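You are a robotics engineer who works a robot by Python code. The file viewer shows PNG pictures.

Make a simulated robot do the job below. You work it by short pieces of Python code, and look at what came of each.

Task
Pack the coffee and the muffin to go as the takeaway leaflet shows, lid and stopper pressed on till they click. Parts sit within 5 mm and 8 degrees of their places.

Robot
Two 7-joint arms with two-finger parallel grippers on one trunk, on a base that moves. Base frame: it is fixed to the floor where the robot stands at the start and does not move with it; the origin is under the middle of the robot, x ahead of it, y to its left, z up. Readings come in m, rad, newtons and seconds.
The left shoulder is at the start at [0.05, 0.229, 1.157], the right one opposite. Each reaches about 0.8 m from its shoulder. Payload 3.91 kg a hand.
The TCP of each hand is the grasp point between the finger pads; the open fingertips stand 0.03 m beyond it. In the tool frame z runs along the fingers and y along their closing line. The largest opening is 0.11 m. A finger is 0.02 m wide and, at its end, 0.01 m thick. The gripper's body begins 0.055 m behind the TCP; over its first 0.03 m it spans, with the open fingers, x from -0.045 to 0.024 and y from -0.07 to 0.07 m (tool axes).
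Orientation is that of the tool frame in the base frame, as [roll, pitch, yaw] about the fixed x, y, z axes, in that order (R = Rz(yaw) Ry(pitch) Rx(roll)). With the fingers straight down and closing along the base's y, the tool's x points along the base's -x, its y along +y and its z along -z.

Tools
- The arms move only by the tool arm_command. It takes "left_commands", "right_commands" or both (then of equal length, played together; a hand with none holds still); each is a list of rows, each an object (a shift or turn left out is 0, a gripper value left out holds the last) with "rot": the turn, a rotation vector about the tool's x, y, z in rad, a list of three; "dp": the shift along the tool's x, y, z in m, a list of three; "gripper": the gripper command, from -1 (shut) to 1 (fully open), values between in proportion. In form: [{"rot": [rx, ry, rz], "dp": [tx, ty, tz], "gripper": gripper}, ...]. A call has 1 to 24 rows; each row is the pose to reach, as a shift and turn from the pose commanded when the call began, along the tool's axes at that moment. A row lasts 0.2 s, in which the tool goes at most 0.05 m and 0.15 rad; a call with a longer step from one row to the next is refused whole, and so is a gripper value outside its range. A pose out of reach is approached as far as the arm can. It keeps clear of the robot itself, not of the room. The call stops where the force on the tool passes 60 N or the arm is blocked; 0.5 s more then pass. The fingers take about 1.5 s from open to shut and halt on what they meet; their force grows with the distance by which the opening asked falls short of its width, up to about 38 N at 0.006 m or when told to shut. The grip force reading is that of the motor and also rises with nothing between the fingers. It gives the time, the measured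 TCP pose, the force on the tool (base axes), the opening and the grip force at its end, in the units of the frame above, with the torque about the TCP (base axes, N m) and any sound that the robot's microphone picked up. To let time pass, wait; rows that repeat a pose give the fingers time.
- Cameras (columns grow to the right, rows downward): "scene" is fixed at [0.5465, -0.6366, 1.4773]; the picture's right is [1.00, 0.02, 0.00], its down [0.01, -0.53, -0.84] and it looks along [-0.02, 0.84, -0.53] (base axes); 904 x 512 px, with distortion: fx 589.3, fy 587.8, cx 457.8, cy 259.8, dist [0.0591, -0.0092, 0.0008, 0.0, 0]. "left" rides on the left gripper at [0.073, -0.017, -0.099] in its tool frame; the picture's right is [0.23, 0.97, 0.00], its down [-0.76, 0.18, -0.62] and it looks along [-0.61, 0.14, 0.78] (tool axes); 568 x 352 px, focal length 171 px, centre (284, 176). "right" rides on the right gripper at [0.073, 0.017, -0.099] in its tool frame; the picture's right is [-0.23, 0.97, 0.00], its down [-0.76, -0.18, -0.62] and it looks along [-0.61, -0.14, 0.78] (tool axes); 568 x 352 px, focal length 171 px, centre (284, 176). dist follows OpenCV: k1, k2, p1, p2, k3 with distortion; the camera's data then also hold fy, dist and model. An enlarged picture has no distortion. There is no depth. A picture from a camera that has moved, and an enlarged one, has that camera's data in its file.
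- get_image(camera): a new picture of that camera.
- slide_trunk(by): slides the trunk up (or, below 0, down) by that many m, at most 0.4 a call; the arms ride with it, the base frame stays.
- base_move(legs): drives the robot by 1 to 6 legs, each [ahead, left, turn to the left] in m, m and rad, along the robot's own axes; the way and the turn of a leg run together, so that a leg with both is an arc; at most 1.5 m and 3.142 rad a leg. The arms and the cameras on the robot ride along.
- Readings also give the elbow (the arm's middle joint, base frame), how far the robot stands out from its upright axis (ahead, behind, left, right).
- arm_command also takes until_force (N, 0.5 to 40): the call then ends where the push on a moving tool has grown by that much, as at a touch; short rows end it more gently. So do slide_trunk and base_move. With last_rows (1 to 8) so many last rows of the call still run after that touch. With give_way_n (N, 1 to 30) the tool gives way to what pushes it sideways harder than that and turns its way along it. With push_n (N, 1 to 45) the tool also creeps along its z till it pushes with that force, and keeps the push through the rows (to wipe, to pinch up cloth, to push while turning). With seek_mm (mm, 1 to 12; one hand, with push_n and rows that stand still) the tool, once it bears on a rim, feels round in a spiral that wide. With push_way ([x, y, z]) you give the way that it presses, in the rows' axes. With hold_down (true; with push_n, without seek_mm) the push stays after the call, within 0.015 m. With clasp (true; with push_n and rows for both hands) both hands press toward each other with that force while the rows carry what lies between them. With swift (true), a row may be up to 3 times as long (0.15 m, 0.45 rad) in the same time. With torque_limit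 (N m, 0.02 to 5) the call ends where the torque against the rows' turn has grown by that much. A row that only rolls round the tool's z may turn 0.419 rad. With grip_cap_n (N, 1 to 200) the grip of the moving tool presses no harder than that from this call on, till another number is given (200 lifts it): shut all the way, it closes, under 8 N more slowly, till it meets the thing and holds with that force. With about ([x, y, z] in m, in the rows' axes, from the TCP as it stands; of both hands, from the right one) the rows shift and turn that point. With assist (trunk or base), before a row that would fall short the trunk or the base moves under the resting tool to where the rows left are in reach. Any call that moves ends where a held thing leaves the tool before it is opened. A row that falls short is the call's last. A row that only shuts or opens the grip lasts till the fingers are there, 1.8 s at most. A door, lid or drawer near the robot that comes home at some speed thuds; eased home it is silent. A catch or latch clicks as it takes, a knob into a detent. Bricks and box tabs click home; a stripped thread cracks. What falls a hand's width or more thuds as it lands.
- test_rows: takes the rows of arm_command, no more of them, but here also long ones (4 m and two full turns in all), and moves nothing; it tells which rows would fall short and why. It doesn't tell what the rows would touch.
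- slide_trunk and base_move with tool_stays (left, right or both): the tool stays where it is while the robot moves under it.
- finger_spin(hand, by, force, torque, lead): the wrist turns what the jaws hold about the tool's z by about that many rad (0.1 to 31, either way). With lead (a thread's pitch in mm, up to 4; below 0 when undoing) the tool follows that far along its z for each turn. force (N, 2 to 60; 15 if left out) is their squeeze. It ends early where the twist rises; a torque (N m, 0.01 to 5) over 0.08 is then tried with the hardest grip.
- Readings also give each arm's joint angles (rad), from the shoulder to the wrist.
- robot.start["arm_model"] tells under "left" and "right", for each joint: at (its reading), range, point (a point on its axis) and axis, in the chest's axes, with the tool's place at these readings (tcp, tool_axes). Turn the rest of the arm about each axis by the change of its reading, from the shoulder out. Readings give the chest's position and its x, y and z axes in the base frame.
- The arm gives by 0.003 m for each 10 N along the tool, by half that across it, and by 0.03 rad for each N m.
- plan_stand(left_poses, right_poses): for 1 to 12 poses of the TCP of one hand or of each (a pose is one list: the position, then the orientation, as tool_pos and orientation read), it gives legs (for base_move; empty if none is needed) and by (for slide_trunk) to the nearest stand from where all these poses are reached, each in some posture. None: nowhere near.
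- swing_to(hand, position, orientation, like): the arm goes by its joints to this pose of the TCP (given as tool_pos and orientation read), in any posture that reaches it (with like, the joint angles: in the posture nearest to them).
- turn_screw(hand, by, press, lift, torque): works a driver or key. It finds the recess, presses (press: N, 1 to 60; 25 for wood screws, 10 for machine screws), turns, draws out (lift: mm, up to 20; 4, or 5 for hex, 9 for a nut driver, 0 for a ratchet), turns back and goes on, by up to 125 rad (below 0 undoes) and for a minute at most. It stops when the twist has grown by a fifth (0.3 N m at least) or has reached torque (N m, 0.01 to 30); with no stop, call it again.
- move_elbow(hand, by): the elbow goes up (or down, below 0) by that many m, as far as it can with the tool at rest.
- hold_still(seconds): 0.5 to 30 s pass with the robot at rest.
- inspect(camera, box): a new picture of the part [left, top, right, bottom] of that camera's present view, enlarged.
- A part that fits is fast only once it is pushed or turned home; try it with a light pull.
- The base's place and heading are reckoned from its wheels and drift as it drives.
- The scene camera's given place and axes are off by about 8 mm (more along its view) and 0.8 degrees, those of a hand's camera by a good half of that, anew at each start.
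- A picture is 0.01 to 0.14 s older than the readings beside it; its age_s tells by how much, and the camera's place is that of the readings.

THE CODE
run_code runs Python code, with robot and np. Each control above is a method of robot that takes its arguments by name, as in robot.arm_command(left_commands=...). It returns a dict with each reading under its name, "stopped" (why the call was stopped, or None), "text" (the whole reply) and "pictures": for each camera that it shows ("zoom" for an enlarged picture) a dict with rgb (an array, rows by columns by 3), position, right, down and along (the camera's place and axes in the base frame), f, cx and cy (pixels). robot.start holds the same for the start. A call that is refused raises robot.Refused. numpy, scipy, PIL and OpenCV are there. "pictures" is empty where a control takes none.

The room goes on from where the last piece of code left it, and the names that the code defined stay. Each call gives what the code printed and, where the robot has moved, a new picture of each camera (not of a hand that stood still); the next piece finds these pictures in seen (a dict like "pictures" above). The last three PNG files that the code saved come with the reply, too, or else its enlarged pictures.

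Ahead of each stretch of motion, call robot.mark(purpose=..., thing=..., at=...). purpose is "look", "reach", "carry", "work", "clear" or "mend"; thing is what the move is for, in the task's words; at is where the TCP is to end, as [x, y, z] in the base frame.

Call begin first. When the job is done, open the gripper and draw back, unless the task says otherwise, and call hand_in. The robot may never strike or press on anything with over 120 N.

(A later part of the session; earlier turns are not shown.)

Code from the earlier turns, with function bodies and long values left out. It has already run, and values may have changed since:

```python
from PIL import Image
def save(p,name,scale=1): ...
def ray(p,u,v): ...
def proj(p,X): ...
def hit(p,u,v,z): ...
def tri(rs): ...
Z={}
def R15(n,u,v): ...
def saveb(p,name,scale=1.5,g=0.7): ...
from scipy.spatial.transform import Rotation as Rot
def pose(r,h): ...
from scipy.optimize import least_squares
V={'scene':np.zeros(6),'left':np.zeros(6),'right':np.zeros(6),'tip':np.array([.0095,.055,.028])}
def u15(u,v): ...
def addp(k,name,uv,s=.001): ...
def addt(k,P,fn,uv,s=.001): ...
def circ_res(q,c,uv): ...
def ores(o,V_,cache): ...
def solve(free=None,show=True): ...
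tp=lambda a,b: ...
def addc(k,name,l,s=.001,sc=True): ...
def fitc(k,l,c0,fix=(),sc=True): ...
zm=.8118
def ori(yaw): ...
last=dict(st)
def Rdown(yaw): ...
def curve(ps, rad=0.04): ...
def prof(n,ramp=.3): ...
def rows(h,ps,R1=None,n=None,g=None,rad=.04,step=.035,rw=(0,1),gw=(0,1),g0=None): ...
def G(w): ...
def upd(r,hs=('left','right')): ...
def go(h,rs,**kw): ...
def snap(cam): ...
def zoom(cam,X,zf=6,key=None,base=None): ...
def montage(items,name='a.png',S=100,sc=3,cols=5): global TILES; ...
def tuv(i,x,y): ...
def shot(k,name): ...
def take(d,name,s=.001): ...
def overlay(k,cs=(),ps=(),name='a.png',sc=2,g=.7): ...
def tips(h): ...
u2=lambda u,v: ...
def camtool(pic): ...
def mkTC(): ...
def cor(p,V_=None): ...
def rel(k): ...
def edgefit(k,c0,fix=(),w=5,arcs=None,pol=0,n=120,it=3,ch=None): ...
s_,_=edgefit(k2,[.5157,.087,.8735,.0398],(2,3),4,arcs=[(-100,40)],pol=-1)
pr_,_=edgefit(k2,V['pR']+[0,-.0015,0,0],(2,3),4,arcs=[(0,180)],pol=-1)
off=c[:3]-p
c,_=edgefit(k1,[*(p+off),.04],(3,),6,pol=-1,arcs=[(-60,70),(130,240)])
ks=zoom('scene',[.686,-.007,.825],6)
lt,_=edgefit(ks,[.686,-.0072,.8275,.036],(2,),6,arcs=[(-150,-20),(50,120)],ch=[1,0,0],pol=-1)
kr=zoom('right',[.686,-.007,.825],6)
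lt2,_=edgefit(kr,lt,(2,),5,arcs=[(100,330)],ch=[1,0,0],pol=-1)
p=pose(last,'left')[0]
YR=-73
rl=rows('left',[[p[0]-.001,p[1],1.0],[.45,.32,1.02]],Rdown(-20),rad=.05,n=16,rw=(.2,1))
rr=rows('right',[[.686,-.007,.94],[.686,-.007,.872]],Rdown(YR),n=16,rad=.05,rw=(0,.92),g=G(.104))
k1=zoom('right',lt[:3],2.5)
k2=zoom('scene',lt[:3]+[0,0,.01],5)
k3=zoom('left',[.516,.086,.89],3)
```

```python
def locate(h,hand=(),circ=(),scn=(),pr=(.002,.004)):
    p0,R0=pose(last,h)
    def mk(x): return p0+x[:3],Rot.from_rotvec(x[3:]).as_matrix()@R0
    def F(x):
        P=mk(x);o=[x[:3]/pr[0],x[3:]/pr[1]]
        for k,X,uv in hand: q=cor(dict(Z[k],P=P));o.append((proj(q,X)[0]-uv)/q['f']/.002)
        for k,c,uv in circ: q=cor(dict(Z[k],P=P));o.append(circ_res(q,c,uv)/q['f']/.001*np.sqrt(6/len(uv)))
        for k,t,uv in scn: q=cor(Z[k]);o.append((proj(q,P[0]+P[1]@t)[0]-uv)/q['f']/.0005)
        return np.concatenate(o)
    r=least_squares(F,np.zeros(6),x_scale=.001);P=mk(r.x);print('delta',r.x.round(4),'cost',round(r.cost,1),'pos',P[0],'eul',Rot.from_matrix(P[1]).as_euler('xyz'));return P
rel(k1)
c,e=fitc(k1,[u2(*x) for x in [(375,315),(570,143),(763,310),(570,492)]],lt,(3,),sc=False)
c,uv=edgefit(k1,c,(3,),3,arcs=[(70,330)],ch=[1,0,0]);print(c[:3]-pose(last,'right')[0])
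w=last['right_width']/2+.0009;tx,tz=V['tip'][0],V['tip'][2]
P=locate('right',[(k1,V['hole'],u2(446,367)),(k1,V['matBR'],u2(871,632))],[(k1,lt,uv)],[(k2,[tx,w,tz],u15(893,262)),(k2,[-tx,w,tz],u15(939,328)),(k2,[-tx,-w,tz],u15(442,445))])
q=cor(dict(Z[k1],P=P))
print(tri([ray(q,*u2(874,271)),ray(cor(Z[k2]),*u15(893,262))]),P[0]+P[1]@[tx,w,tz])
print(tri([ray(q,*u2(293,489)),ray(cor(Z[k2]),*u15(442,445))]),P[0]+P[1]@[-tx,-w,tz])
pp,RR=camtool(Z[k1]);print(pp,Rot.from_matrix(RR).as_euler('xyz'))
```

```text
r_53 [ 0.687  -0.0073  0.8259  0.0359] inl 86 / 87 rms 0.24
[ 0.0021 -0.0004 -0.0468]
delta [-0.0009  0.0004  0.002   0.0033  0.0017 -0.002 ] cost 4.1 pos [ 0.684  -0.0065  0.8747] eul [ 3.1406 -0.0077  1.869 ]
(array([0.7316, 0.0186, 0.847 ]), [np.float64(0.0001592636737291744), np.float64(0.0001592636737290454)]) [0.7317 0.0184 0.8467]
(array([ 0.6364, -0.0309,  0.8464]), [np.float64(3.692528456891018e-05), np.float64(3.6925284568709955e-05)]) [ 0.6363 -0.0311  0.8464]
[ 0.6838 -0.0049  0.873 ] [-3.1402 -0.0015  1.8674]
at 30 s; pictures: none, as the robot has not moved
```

```python
def setpose(h,P):
    last[h+'_tool_pos']=list(P[0]);last[h+'_orientation']=list(Rot.from_matrix(P[1]).as_euler('xyz'))
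setpose('right',(P[0],pose(last,'right')[1]))
r=go('right',rows('right',[[.686,-.007,.8405]],Rdown(YR),n=8),until_force=4)
k1=rel(zoom('right',lt[:3],2.2));k2=zoom('scene',lt[:3]+[0,0,.0],6)
p=pose(last,'right')[0]
c,uv=edgefit(k1,[p[0],p[1],p[2]-.013,.0359],(3,),5,arcs=[(70,330)],ch=[1,0,0],pol=-1);print(c[:3]-p)
P=locate('right',[],[(k1,lt,uv)]);setpose('right',P);rel(k1)
overlay(k1,[lt],tips('right')+[V['hole']]);overlay(k2,[lt],tips('right'),'b.png',1.5,.55)
```

```text
t 31.5 stopped None
right [0.6869, -0.0077, 0.8397] [-3.14, 0.0, 1.872] F [0.0, 0.1, -0.2] M [0.02, -0.01, -0.03] w 0.1039 gf 0.1 q [1.4, 0.204, -1.716, 1.021, -1.621, 1.332, -0.934]
["right joints allow a turn about the tool's z of: [3.84, -1.92]", 'robot x, y, heading: [0.1171, 0.0045, 0.096]', 'chest position: [0.1207, 0.0066, 1.1559]']
r_56 [ 0.6867 -0.0072  0.8273  0.0359] inl 85 / 87 rms 0.2
[-0.0002  0.0005 -0.0124]
delta [-0.0007  0.0003  0.0003 -0.      0.001   0.    ] cost 0.9 pos [ 0.6862 -0.0074  0.84  ] eul [-3.139  -0.0003  1.872 ]
at 31 s; pictures: scene, right, a.png, b.png
```

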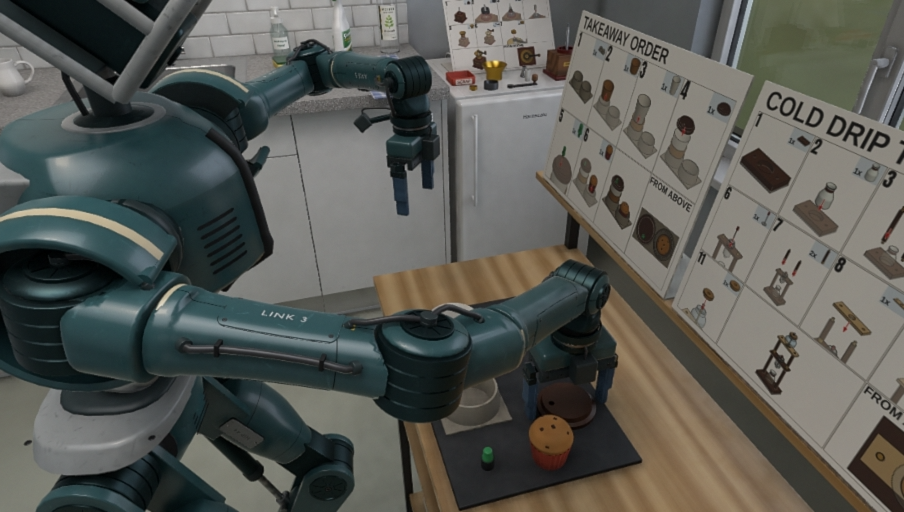

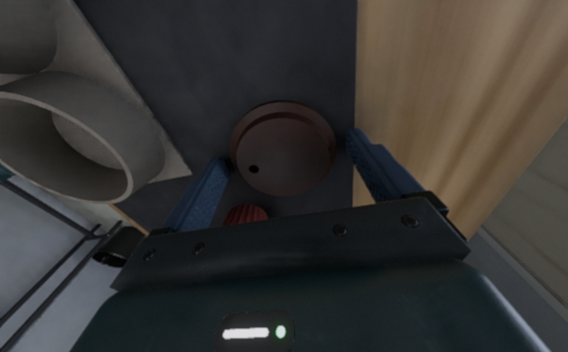

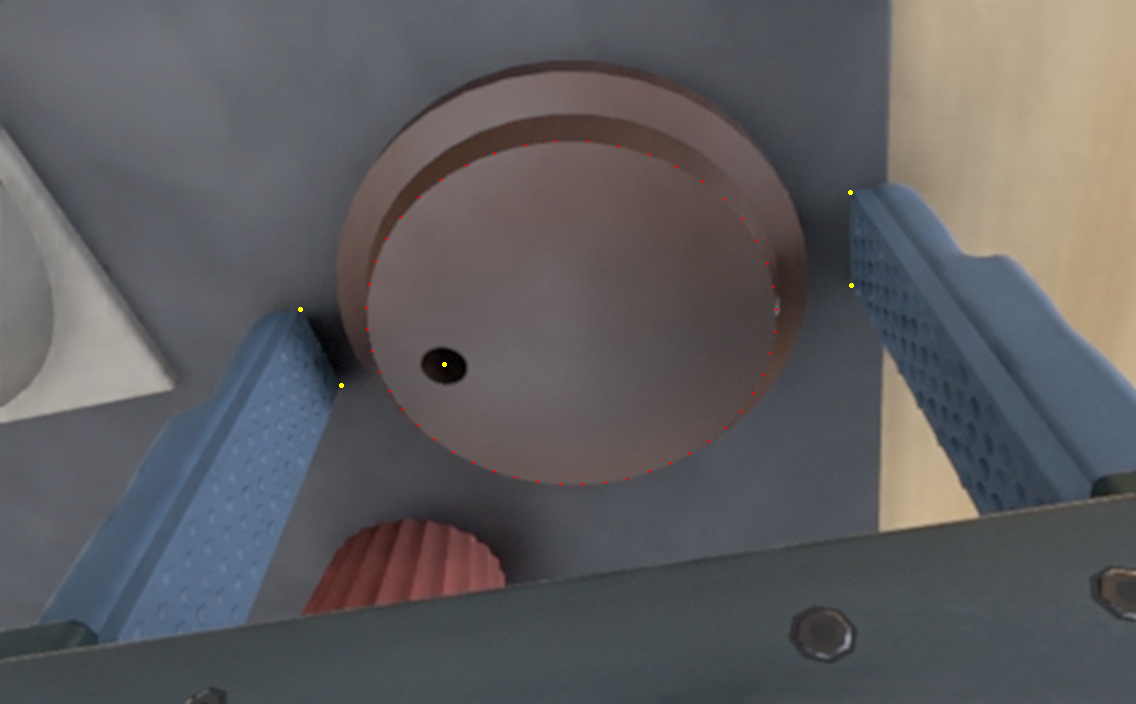

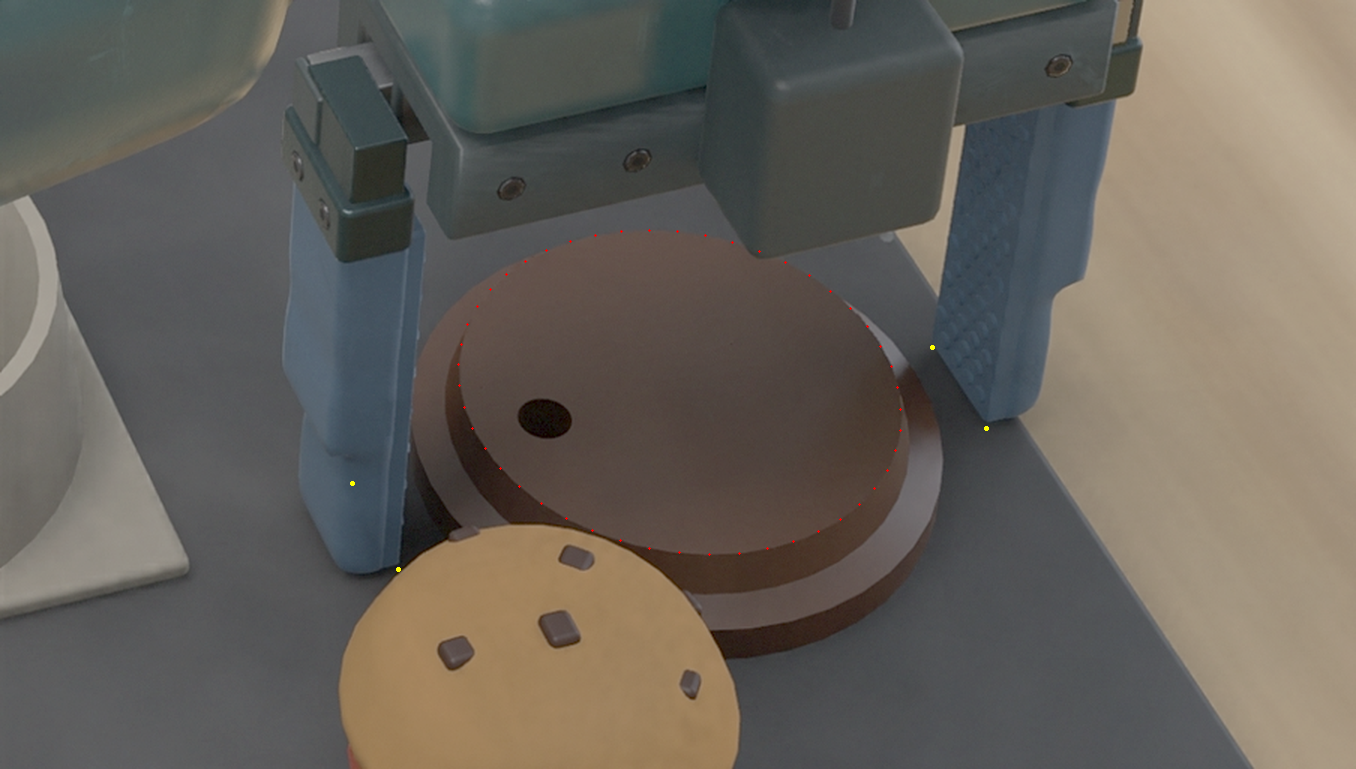

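```python
r=go('right',[{'gripper':-1}],grip_cap_n=25)
k1=rel(zoom('right',lt[:3],2.2));k2=zoom('scene',lt[:3]+[0,0,.0],6)
p,R=pose(last,'right')
c,uv=edgefit(k1,[p[0],p[1],p[2]-.013,.0359],(3,),5,arcs=[(70,330)],ch=[1,0,0],pol=-1);off=c[:3]-p;print(off)
hc,_=edgefit(k1,[*(c[:3]+V['hole']-lt[:3])[:2],c[2],.0043],(2,),4,pol=1,n=40);d=hc-c;print('hole dir',np.degrees(np.arctan2(d[1],d[0])),np.linalg.norm(d[:2]))
overlay(k1,[c,hc],tips('right'));overlay(k2,[lt],tips('right'),'b.png',1.5,.55)
```

```text
t 32.5 stopped None
right [0.687, -0.0059, 0.8383] [-3.139, 0.0, 1.862] F [0.1, -0.5, 0.1] M [0.01, -0.01, 0.01] w 0.0861 gf 21.6 q [1.398, 0.201, -1.716, 1.018, -1.621, 1.332, -0.927]
["right joints allow a turn about the tool's z of: [3.84, -1.92]", 'robot x, y, heading: [0.1171, 0.0045, 0.096]', 'chest position: [0.1207, 0.0066, 1.1559]']
r_58 [ 0.687  -0.0063  0.8263  0.0359] inl 85 / 87 rms 0.16
[-0.     -0.0004 -0.012 ]
r_58 [ 0.6641 -0.0132  0.8263  0.0042] inl 40 / 40 rms 0.06
hole dir -163.20414260211845 0.02389745574165915
at 33 s; pictures: scene, right, a.png, b.png
```

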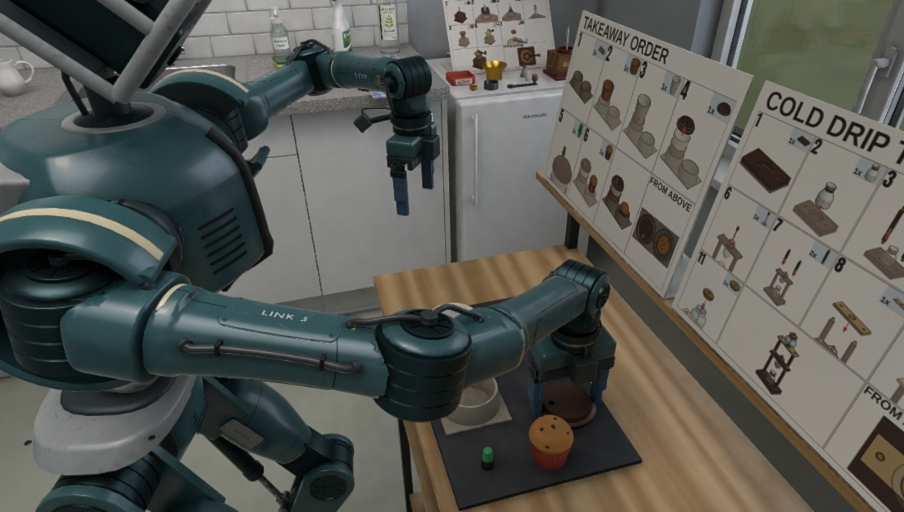

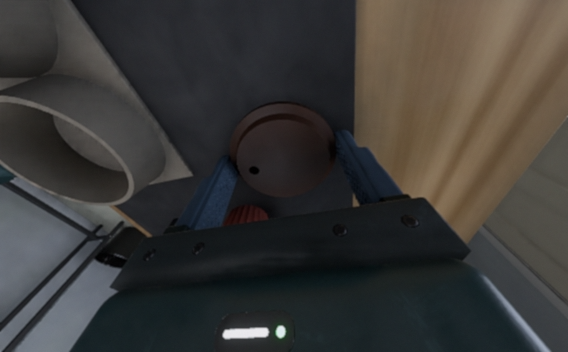

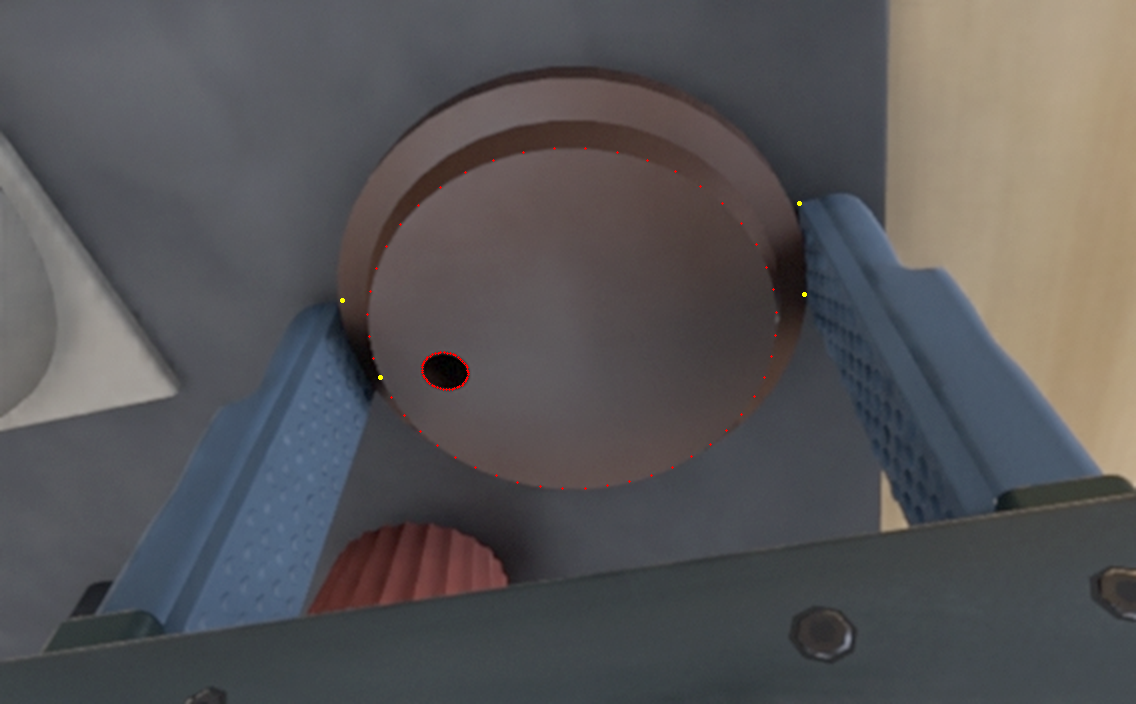

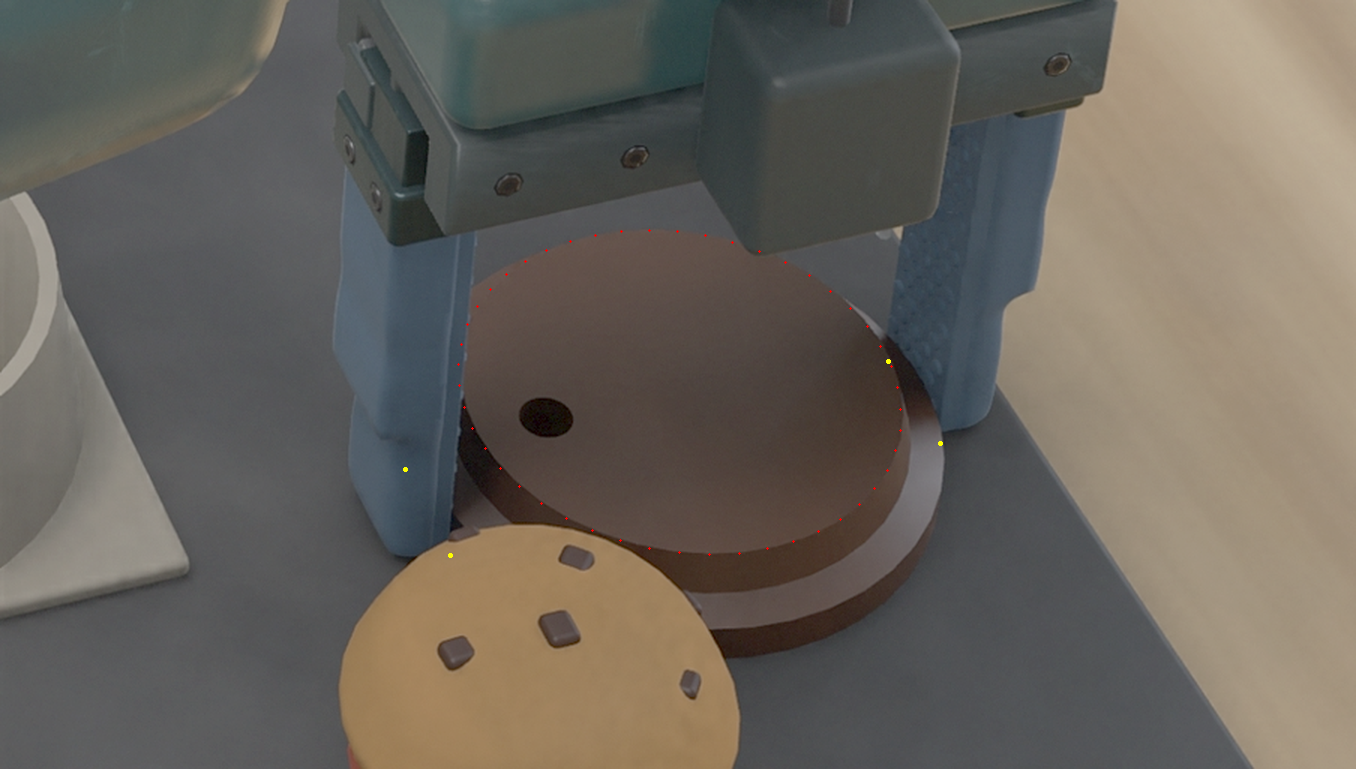

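```python
robot.mark(purpose='carry',thing='lid',at=[.5168,.0865,.93])
setpose('right',(np.array([.6862,-.0065,.8395]),pose(last,'right')[1]))
T=np.array([.5168,.0868])
rs=rows('right',[[.686,-.0065,.89],[.63,.025,.968],[*T,.968],[*T,.948]],None,rad=[.04,.05,.02],n=13)
print(robot.test_rows(right_commands=rs)['text'])
r=go('right',rs)
p,R=pose(last,'right')
k1=rel(zoom('right',p+[0,0,-.03],2.2));k2=zoom('scene',p+[0,0,-.04],6);k3=zoom('left',p+[0,0,-.04],4)
c,uv=edgefit(k1,[*(p+off),.0359],(3,),5,arcs=[(70,330)],ch=[1,0,0],pol=-1);print(c[:3]-p)
cupT=np.array([.5168,.0865,.906,.04])
overlay(k1,[c,cupT]);overlay(k2,[c,cupT],[],'b.png',1.5,.55);overlay(k3,[c,cupT],[],'c.png')
```

```text
every row is in reach
t 35.4 stopped None
right [0.5175, 0.0854, 0.947] [-3.139, 0.0, 1.864] F [-0.1, -0.4, 0.5] M [0.01, 0.0, -0.01] w 0.0861 gf 21.5 q [1.6, 0.154, -1.665, 1.646, -1.546, 1.48, -0.274]
["right joints allow a turn about the tool's z of: [3.316, -2.618]", 'robot x, y, heading: [0.1171, 0.0045, 0.096]', 'chest position: [0.1207, 0.0066, 1.156]']
r_60 [0.5177 0.0856 0.9362 0.0359] inl 48 / 87 rms 0.34
[ 0.0002  0.0002 -0.0108]
at 35 s; pictures: scene, right, a.png, b.png, c.png
```

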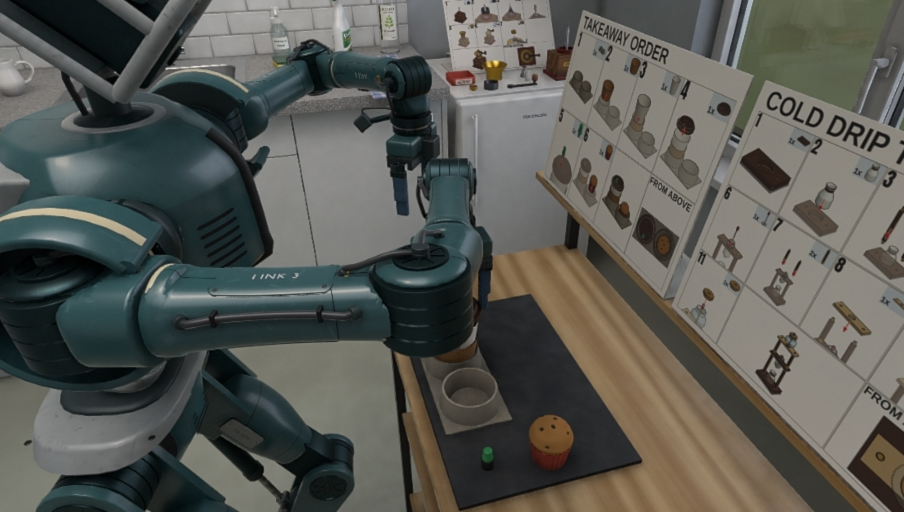

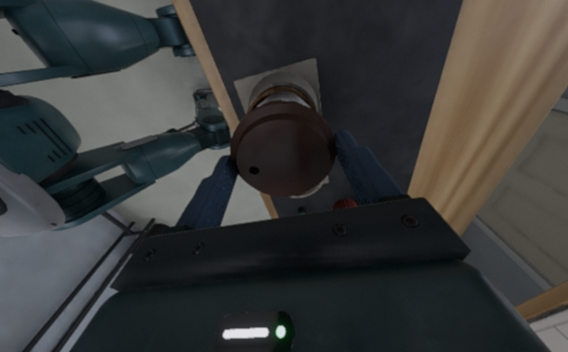

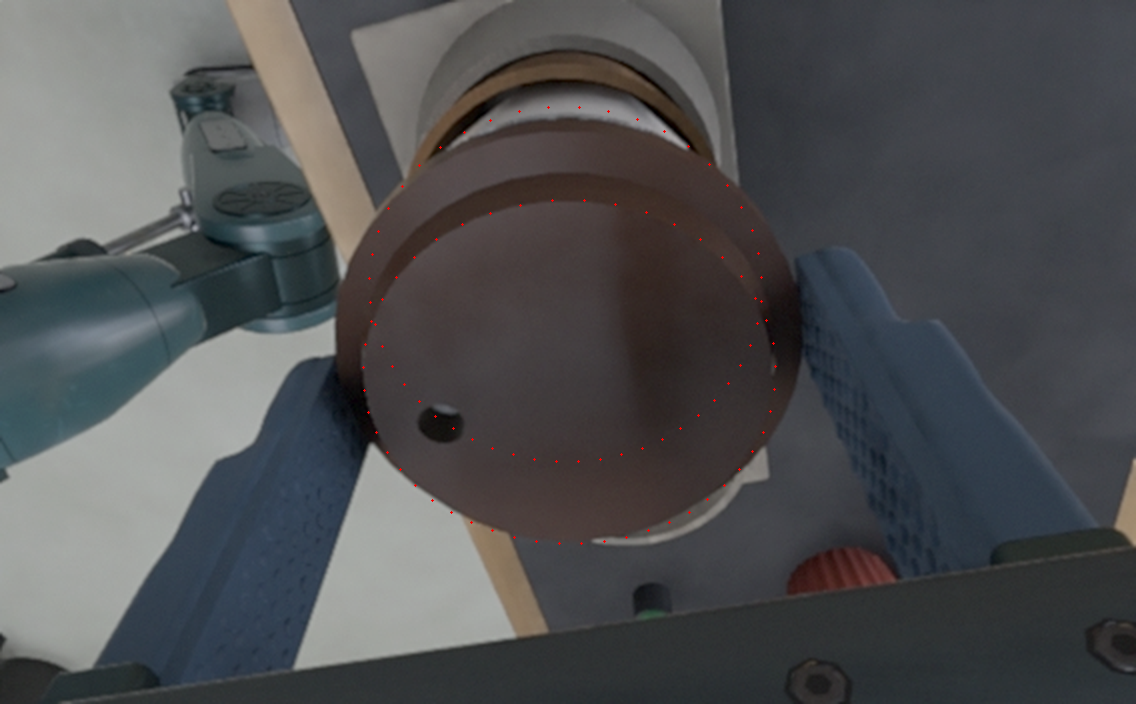

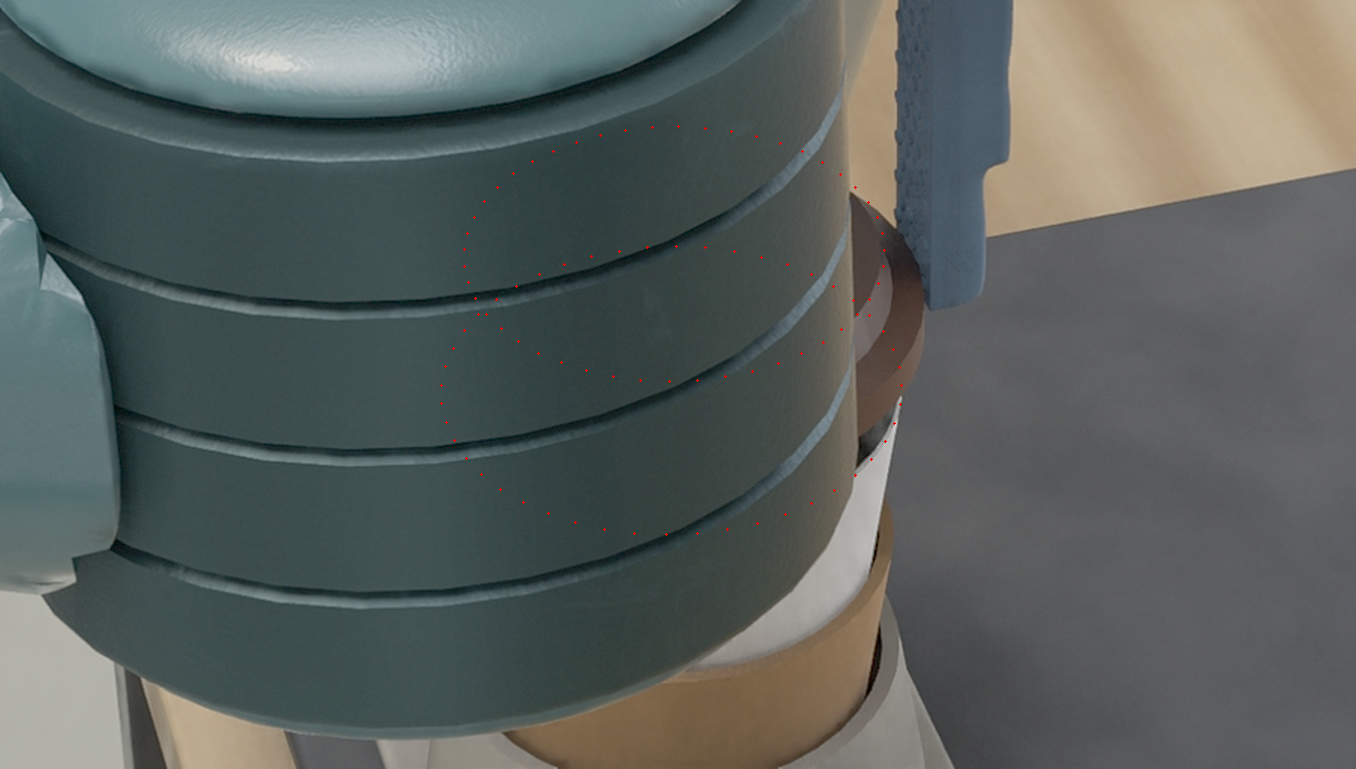

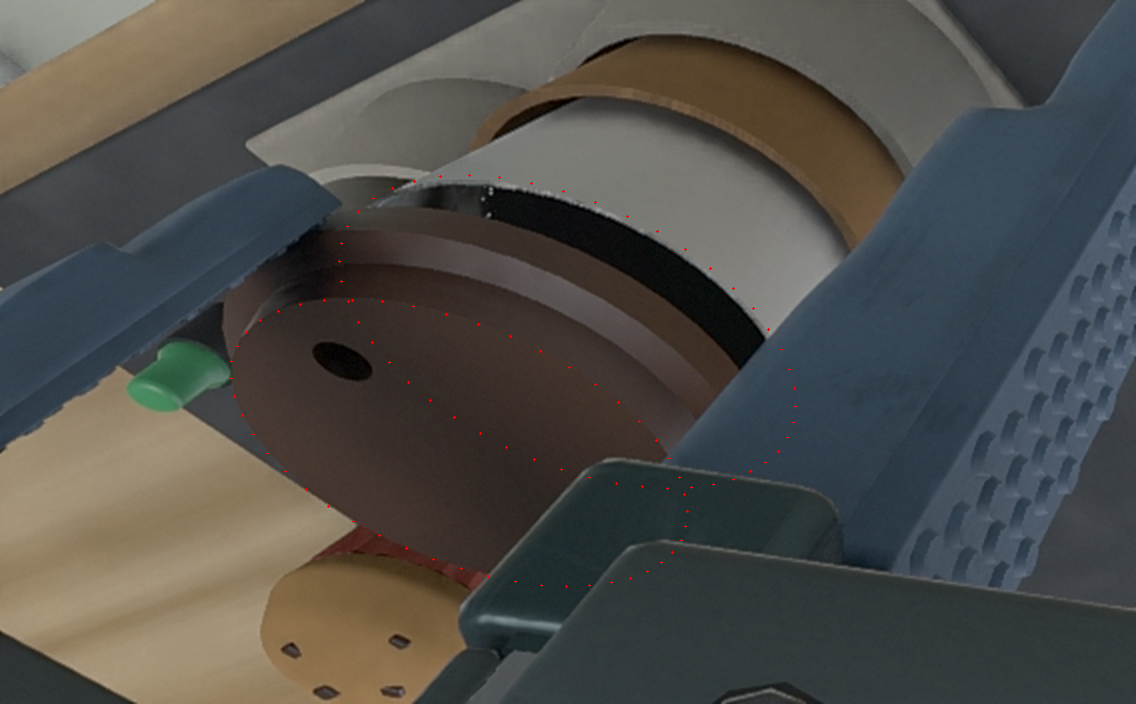

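```python
kr=rel(zoom('right',[.505,.122,.90],5))
cr,uvr=edgefit(kr,[.5168,.085,.907,.04],(2,3),6,arcs=[(70,125)],pol=-1,n=240)
sr,uvsr=edgefit(kr,s_+[0,-.001,0,0],(2,3),8,arcs=[(50,150)],pol=-1)
overlay(kr,[cr,sr],name='b.png')
cl,uvl=edgefit('l_55',[.5175,.0865,.907,.04],(2,3),3,arcs=[(100,350)],pol=-1)
cl2,uvl2=edgefit(k3,cl,(2,3),3,arcs=[(100,180)],pol=-1)
ll,uvll=edgefit(k3,[.5175,.0845,.935,.0359],(2,3),4,arcs=[(100,330)],ch=[0,0,1])
overlay(k3,[cl,ll],name='c.png')
montage([('left',n) for n in('stop','chip','matFL','matFR','matBL')])
```

```text
r_63 [0.5152 0.0848 0.907  0.04  ] inl 4 / 37 rms 0.44
r_63 [0.5162 0.0867 0.8735 0.0398] inl 10 / 34 rms 0.49
l_55 [0.5168 0.0871 0.907  0.04  ] inl 74 / 84 rms 0.21
l_62 [0.517  0.0872 0.907  0.04  ] inl 10 / 27 rms 0.14
l_62 [0.518  0.0843 0.935  0.0359] inl 62 / 77 rms 0.41
at 35 s; pictures: b.png, c.png, a.png
```

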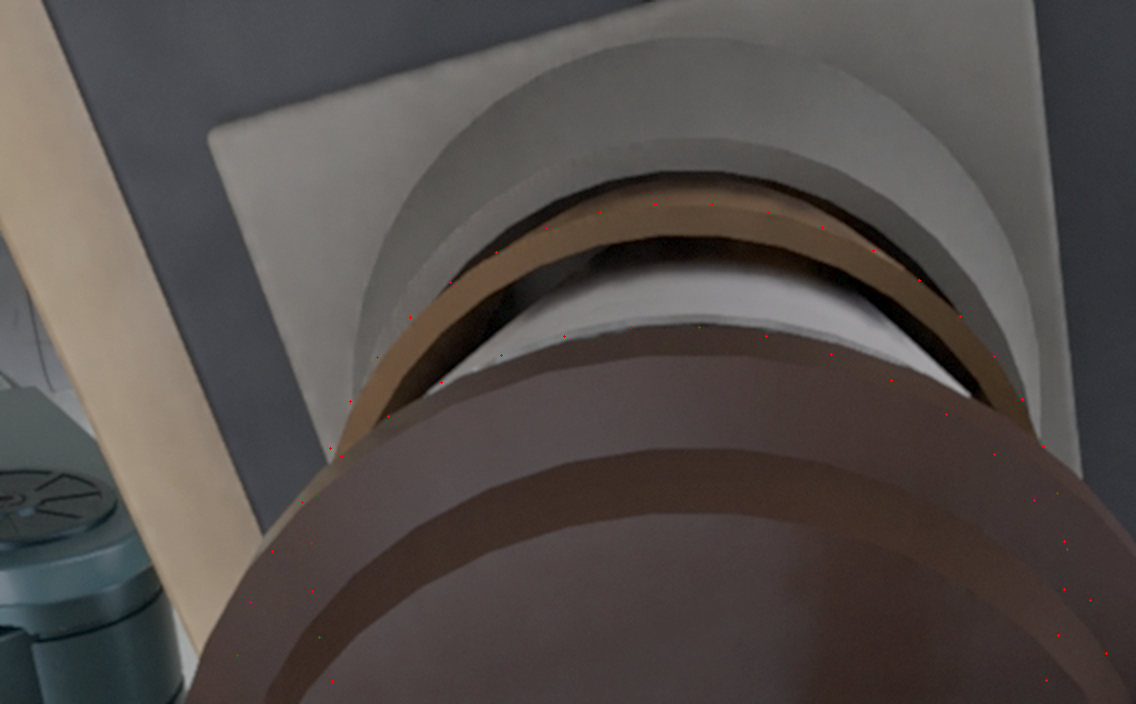

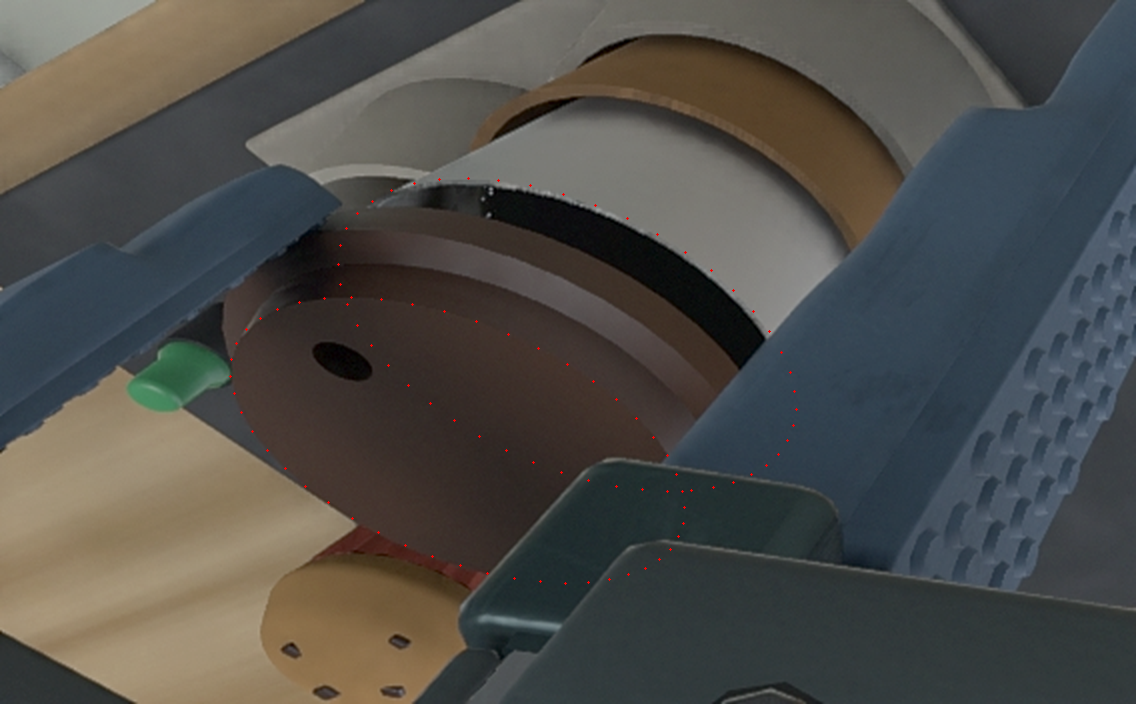

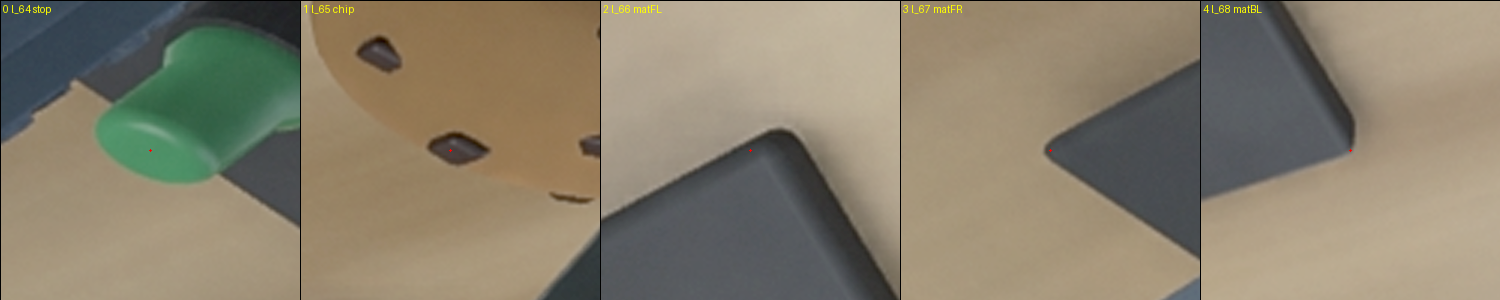

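```python
U=lambda l,f=u2:np.array([f(*x) for x in l])
cupR=U([(440,391),(500,359),(560,335),(620,321),(690,314),(760,320),(830,335),(900,363),(955,392)])
slvR=U([(388,412),(450,332),(530,271),(600,245),(690,235),(780,246),(860,277),(930,328),(990,400)])
pokR=U([(455,275),(540,209),(620,179),(690,171),(770,179),(850,210),(920,267)])
print(fitc(kr,cupR,[.517,.086,.907,.04],(2,3),sc=False))
c_,_=fitc(kr,slvR,[.517,.086,.8735,.0372],(2,3),sc=False);_,slvR=edgefit(kr,c_,(2,3),4,arcs=[(45,155)],pol=1)
c_,_=fitc(kr,pokR,[.517,.086,.847,.0379],(2,3),sc=False);_,pokR=edgefit(kr,c_,(2,3),4,arcs=[(55,145)],pol=1)
_,cupLo=edgefit('l_55',cl,(2,3),3,arcs=[(200,350)],pol=-1)
_,cupLi=edgefit(k3,[*cl[:3],.039],(2,3),4,arcs=[(95,160)],pol=1)
_,slvL=edgefit(k3,[*s_[:3],.0372],(2,3),5,arcs=[(90,190)],ch=[1,0,-1],pol=1)
cupS=U([(857,476),(875,455),(890,428),(900,400)],u15)
p0,R0=pose(last,'right');offT=R0.T@off;w=last['right_width']/2+.0009
featL=[(TILES[0][0],V['stop'],tuv(0,156,147)),(TILES[1][0],V['chip'],tuv(1,455,152)),(TILES[3][0],V['matFR'],tuv(3,1046,153)),(TILES[4][0],V['matBL'],tuv(4,1350,152))]
def F(x):
    P=(p0+x[:3],Rot.from_rotvec(x[3:6]).as_matrix()@R0);V_=dict(V,tmp=x[6:12]);cu=x[12:15]
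    L=lambda k:cor(dict(Z[k],shot='tmp'),V_);qr=cor(dict(Z[kr],P=P));qs=cor(Z[k2]);lid=P[0]+P[1]@offT
    cc=lambda q,c,uv,s:circ_res(q,np.array(c),uv)/q['f']/s*np.sqrt(4/len(uv))
    o=[x[:3]/.0015,x[3:6]/.003,x[6:9]/.003,x[9:12]/.001,[(cu[2]-.907)/.0007],x[15:17]/.0005,
     cc(qr,[*cu,.04],cupR,.001),cc(qr,[*(s_[:2]+x[15:17]),.8735,.0372],slvR,.0015),cc(qr,[*(s_[:2]+x[15:17]),.847,.0379],pokR,.0015),
     cc(L('l_55'),[*cu,.04],cupLo,.001),cc(L(k3),[*cu,.039],cupLi,.001),cc(L(k3),[*(s_[:2]+x[15:17]),.8735,.0372],slvL,.002),cc(L(k3),[*lid,.0359],uvll,.001),
     cc(qs,[*cu,.04],cupS,.0005),(proj(qs,P[0]+P[1]@[-tx,w,tz])[0]-u15(928,309))/qs['f']/.0005]
    for k,X,uv in featL:q=L(k);o.append((proj(q,X)[0]-uv)/q['f']/.002)
    return np.concatenate(o)
x0=np.zeros(17);x0[12:15]=[.5168,.0865,.907];rr_=least_squares(F,x0,x_scale=.001);x=rr_.x;print(x,rr_.cost)
P=(p0+x[:3],Rot.from_rotvec(x[3:6]).as_matrix()@R0);cu=x[12:15];print('lid',P[0]+P[1]@offT,'cup',cu,'shift',cu-(P[0]+P[1]@offT),Rot.from_matrix(P[1]).as_euler('xyz'))
qr=cor(dict(Z[kr],P=P));qs=cor(Z[k2]);d=s_[:2]-pr_[:2];print('front',np.degrees(np.arctan2(d[1],d[0]))-270)
```

```text
(array([0.5174, 0.0856, 0.907 , 0.04  ]), np.float64(1.1))
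r_63 [0.5164 0.0866 0.8735 0.0372] inl 37 / 37 rms 0.42
r_63 [0.5165 0.0863 0.847  0.0379] inl 30 / 30 rms 0.28
l_55 [0.5169 0.087  0.907  0.04  ] inl 42 / 50 rms 0.19
l_62 [0.517  0.0867 0.907  0.039 ] inl 22 / 22 rms 0.13
l_62 [0.516  0.0879 0.8735 0.0372] inl 34 / 34 rms 0.17
[-0.0007  0.0005  0.0016  0.0014  0.0001  0.0004  0.0001  0.0014 -0.0003
 -0.0009 -0.0002 -0.0008  0.5168  0.0857  0.9068 -0.0001  0.0007] 9.076483978476405
lid [0.5168 0.0855 0.9365] cup [0.5168 0.0857 0.9068] shift [ 0.      0.0002 -0.0297] [-3.1393 -0.0013  1.8644]
front -162.79647380191597
at 35 s; pictures: none, as the robot has not moved
```

```python
setpose('right',P);zh=P[0][2]
r=go('right',rows('right',[P[0]+[0,.0002,-.021]],None,n=10),until_force=4)
p,R=pose(last,'right');print('descent',p0[2]-p[2])
k3=zoom('left',[.5168,.0857,.915],4);Z[k3]['shot']='sh_l5';V['sh_l5']=x[6:12].copy()
k2=zoom('scene',[.5168,.0857,.907],6)
ll,_=edgefit(k3,[.5168,.0857,p[2]-.011,.0359],(1,3),6,arcs=[(200,330)],ch=[1,0,0],pol=1)
overlay(k3,[ll],name='c.png');overlay(k2,[ll],[],'b.png',1.5,.55)
```

```text
t 37.8 stopped stopped in row 10 (right hand): the force on the tool changed by as much as was asked; the commanded pose now lies on the row's line, as far along as the tool got
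right [0.517, 0.0874, 0.9294] [-3.141, 0.0, 1.864] F [0.3, -0.5, 1.1] M [-0.02, 0.0, -0.01] w 0.0861 gf 21.9 q [1.573, 0.147, -1.688, 1.639, -1.576, 1.454, -0.272]
["right joints allow a turn about the tool's z of: [3.142, -2.618]", 'robot x, y, heading: [0.1171, 0.0045, 0.096]', 'chest position: [0.1206, 0.0066, 1.1559]', "stopped in row 10 (right hand): the force on the tool changed by as much as was asked; the commanded pose now lies on the row's line, as far along as the tool got"]
descent 0.01759999999999995
l_69 [0.5169 0.0857 0.9185 0.0359] inl 14 / 44 rms 0.39
at 38 s; pictures: scene, right, c.png, b.png
```

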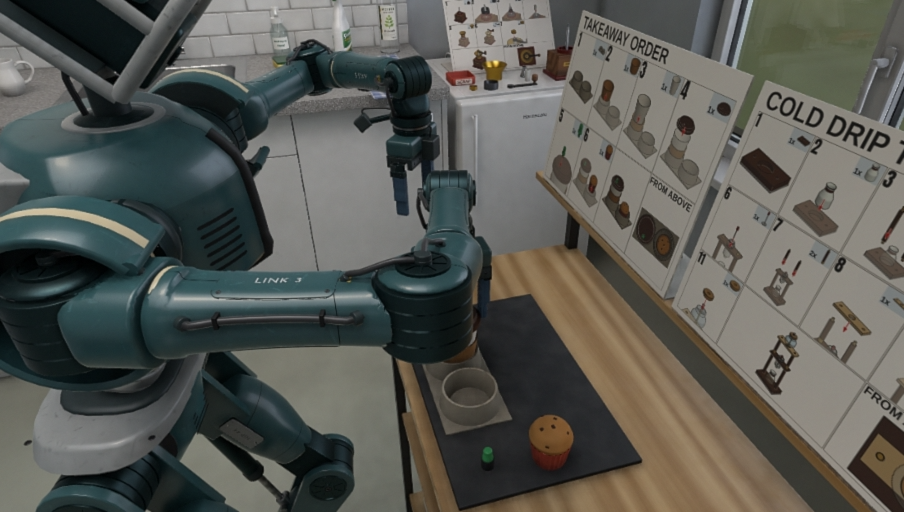

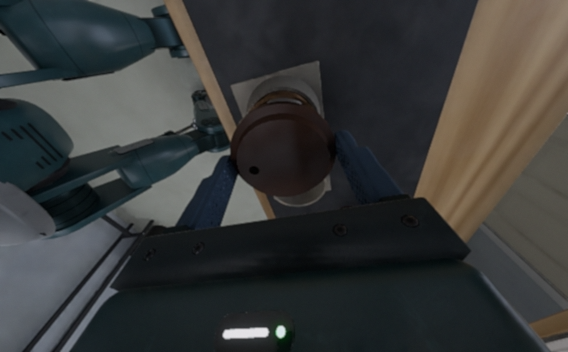

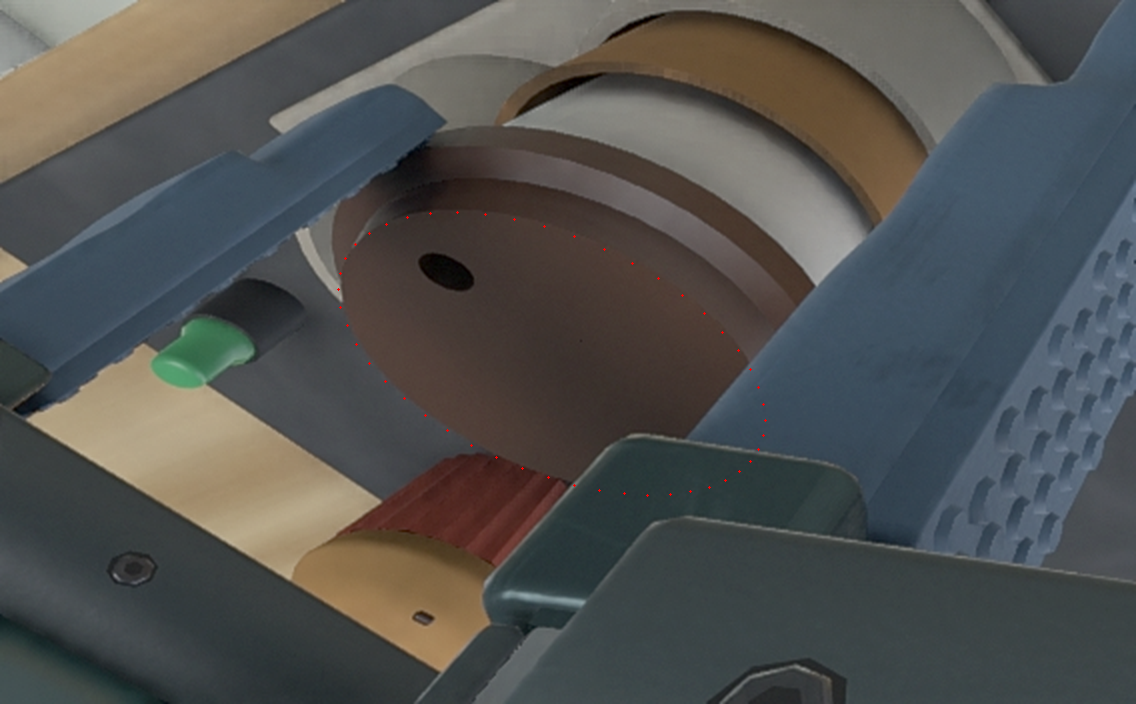

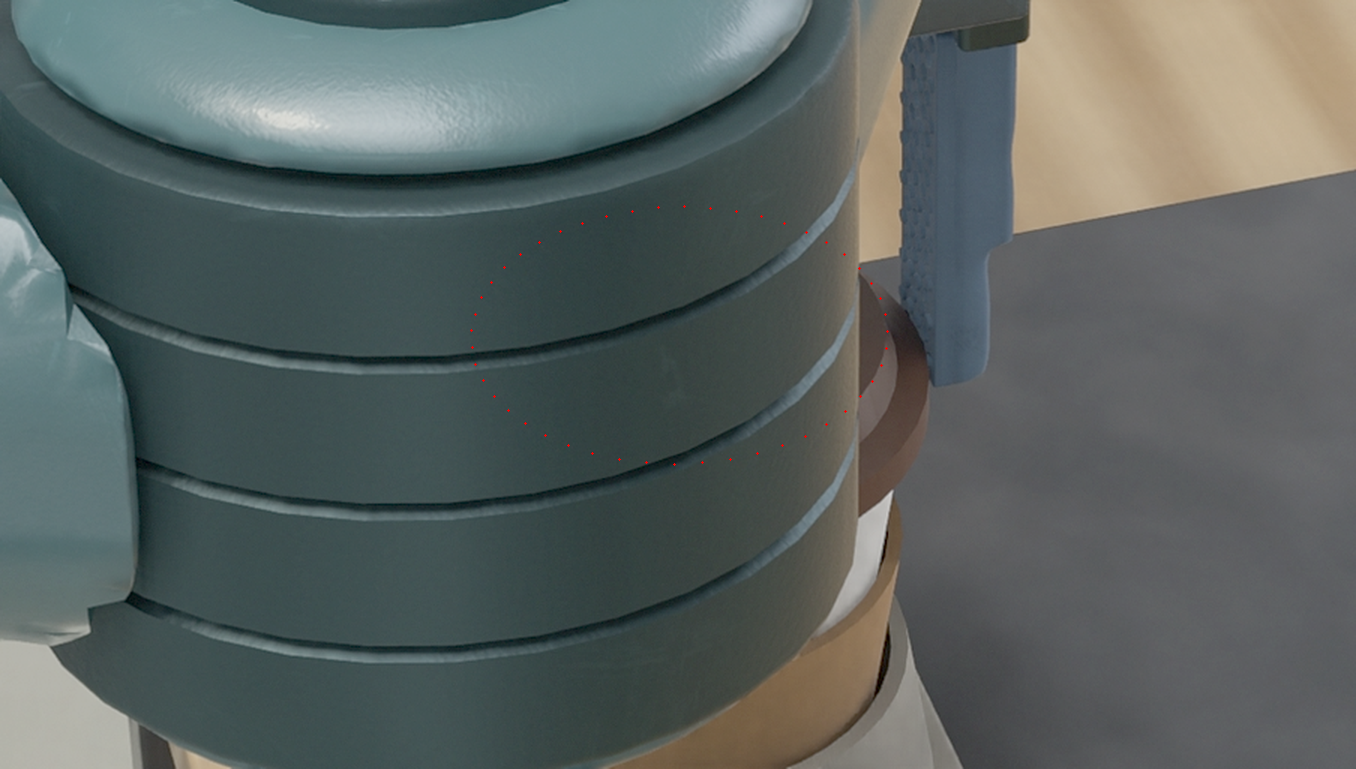

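```python
robot.mark(purpose='work',thing='lid',at=[.517,.086,.926])
r=go('right',[{'dp':[0,0,.0012*(i+1)]} for i in range(10)],until_force=25)
```

```text
t 40.1 stopped None
right [0.5179, 0.087, 0.9282] [-3.141, 0.0, 1.862] F [-0.9, -2.3, 23.3] M [-0.17, 0.17, -0.02] w 0.0861 gf 21.3 q [1.567, 0.145, -1.689, 1.632, -1.581, 1.452, -0.274]
["right joints allow a turn about the tool's z of: [3.316, -2.618]", 'robot x, y, heading: [0.1171, 0.0045, 0.096]', 'chest position: [0.1189, 0.0048, 1.1566]', 'heard: snap']
at 40 s; pictures: scene
```

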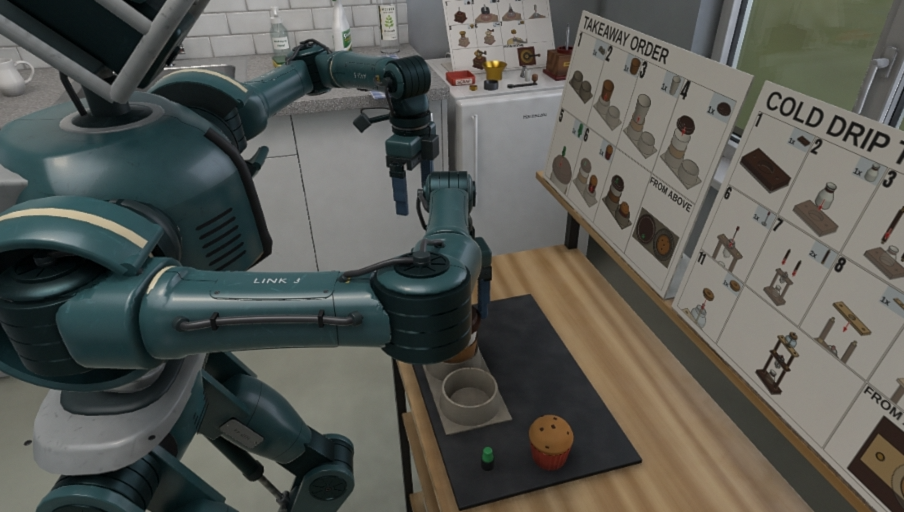

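```python
def LZ(X=[.5168,.0857,.915],zf=4):
    k=zoom('left',X,zf);Z[k]['shot']='sh_l5';return k
ka=LZ();kra=zoom('right',[.505,.122,.90],4)
r=go('right',[{'dp':[0,0,-z]} for z in(.003,.007,.011,.0135,.015,.015,.015,.015)])
kb=LZ();krb=zoom('right',[.505,.122,.90],4)
a=np.vstack([np.hstack([Z[ka]['rgb'],Z[kb]['rgb']]),np.hstack([Z[kra]['rgb'],Z[krb]['rgb']])])
Image.fromarray((255*(a/255.)**.7).astype(np.uint8)).resize((int(a.shape[1]*1.5),int(a.shape[0]*1.5)),Image.LANCZOS).save('a.png');print(r['text'])
```

```text
t 41.8 stopped None
right [0.5185, 0.0867, 0.9314] [-3.139, 0.0, 1.864] F [0.5, -1.3, -1.6] M [0.0, 0.02, -0.03] w 0.0861 gf 21.5 q [1.576, 0.147, -1.684, 1.637, -1.573, 1.459, -0.272]
["right joints allow a turn about the tool's z of: [3.316, -2.618]", 'robot x, y, heading: [0.1171, 0.0045, 0.096]', 'chest position: [0.1191, 0.0075, 1.1563]']
t: 41.8
left_tool_pos: [0.4467, 0.3206, 1.0176]
left_orientation: [-3.141, 0.004, 2.799]
left_force: [-0.2, -0.6, -1.2]
left_mean force: [0.25, -0.14, -0.07]
left_moment: [0.0, 0.01, 0.01]
left_width: 0.1002
left_finger_force: 0.1
left_joint angles: [1.623, 1.229, -1.438, 2.19, -1.452, 1.705, -2.615]
left_elbow: [0.2416, 0.5371, 1.1675]
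right_tool_pos: [0.5185, 0.0867, 0.9314]
right_orientation: [-3.139, 0.0, 1.864]
right_force: [0.5, -1.3, -1.6]
right_mean force: [0.08, -0.08, -1.61]
right_moment: [0.0, 0.02, -0.03]
right_width: 0.0861
right_finger_force: 21.5
right_joint angles: [1.576, 0.147, -1.684, 1.637, -1.573, 1.459, -0.272]
right_elbow: [0.5045, -0.2097, 1.1566]
right joints allow a turn about the tool's z of: [3.316, -2.618]
trunk travel left (down, up): [-0.377, 0.126]
robot x, y, heading: [0.1171, 0.0045, 0.096]
stands out: [0.463, 0.295, 0.578, 0.307]
chest position: [0.1191, 0.0075, 1.1563]
chest axes: [[0.995, 0.1002, -0.0001], [-0.1002, 0.995, 0.0], [0.0001, 0.0, 1.0]]
at 42 s; pictures: scene, right, a.png
```

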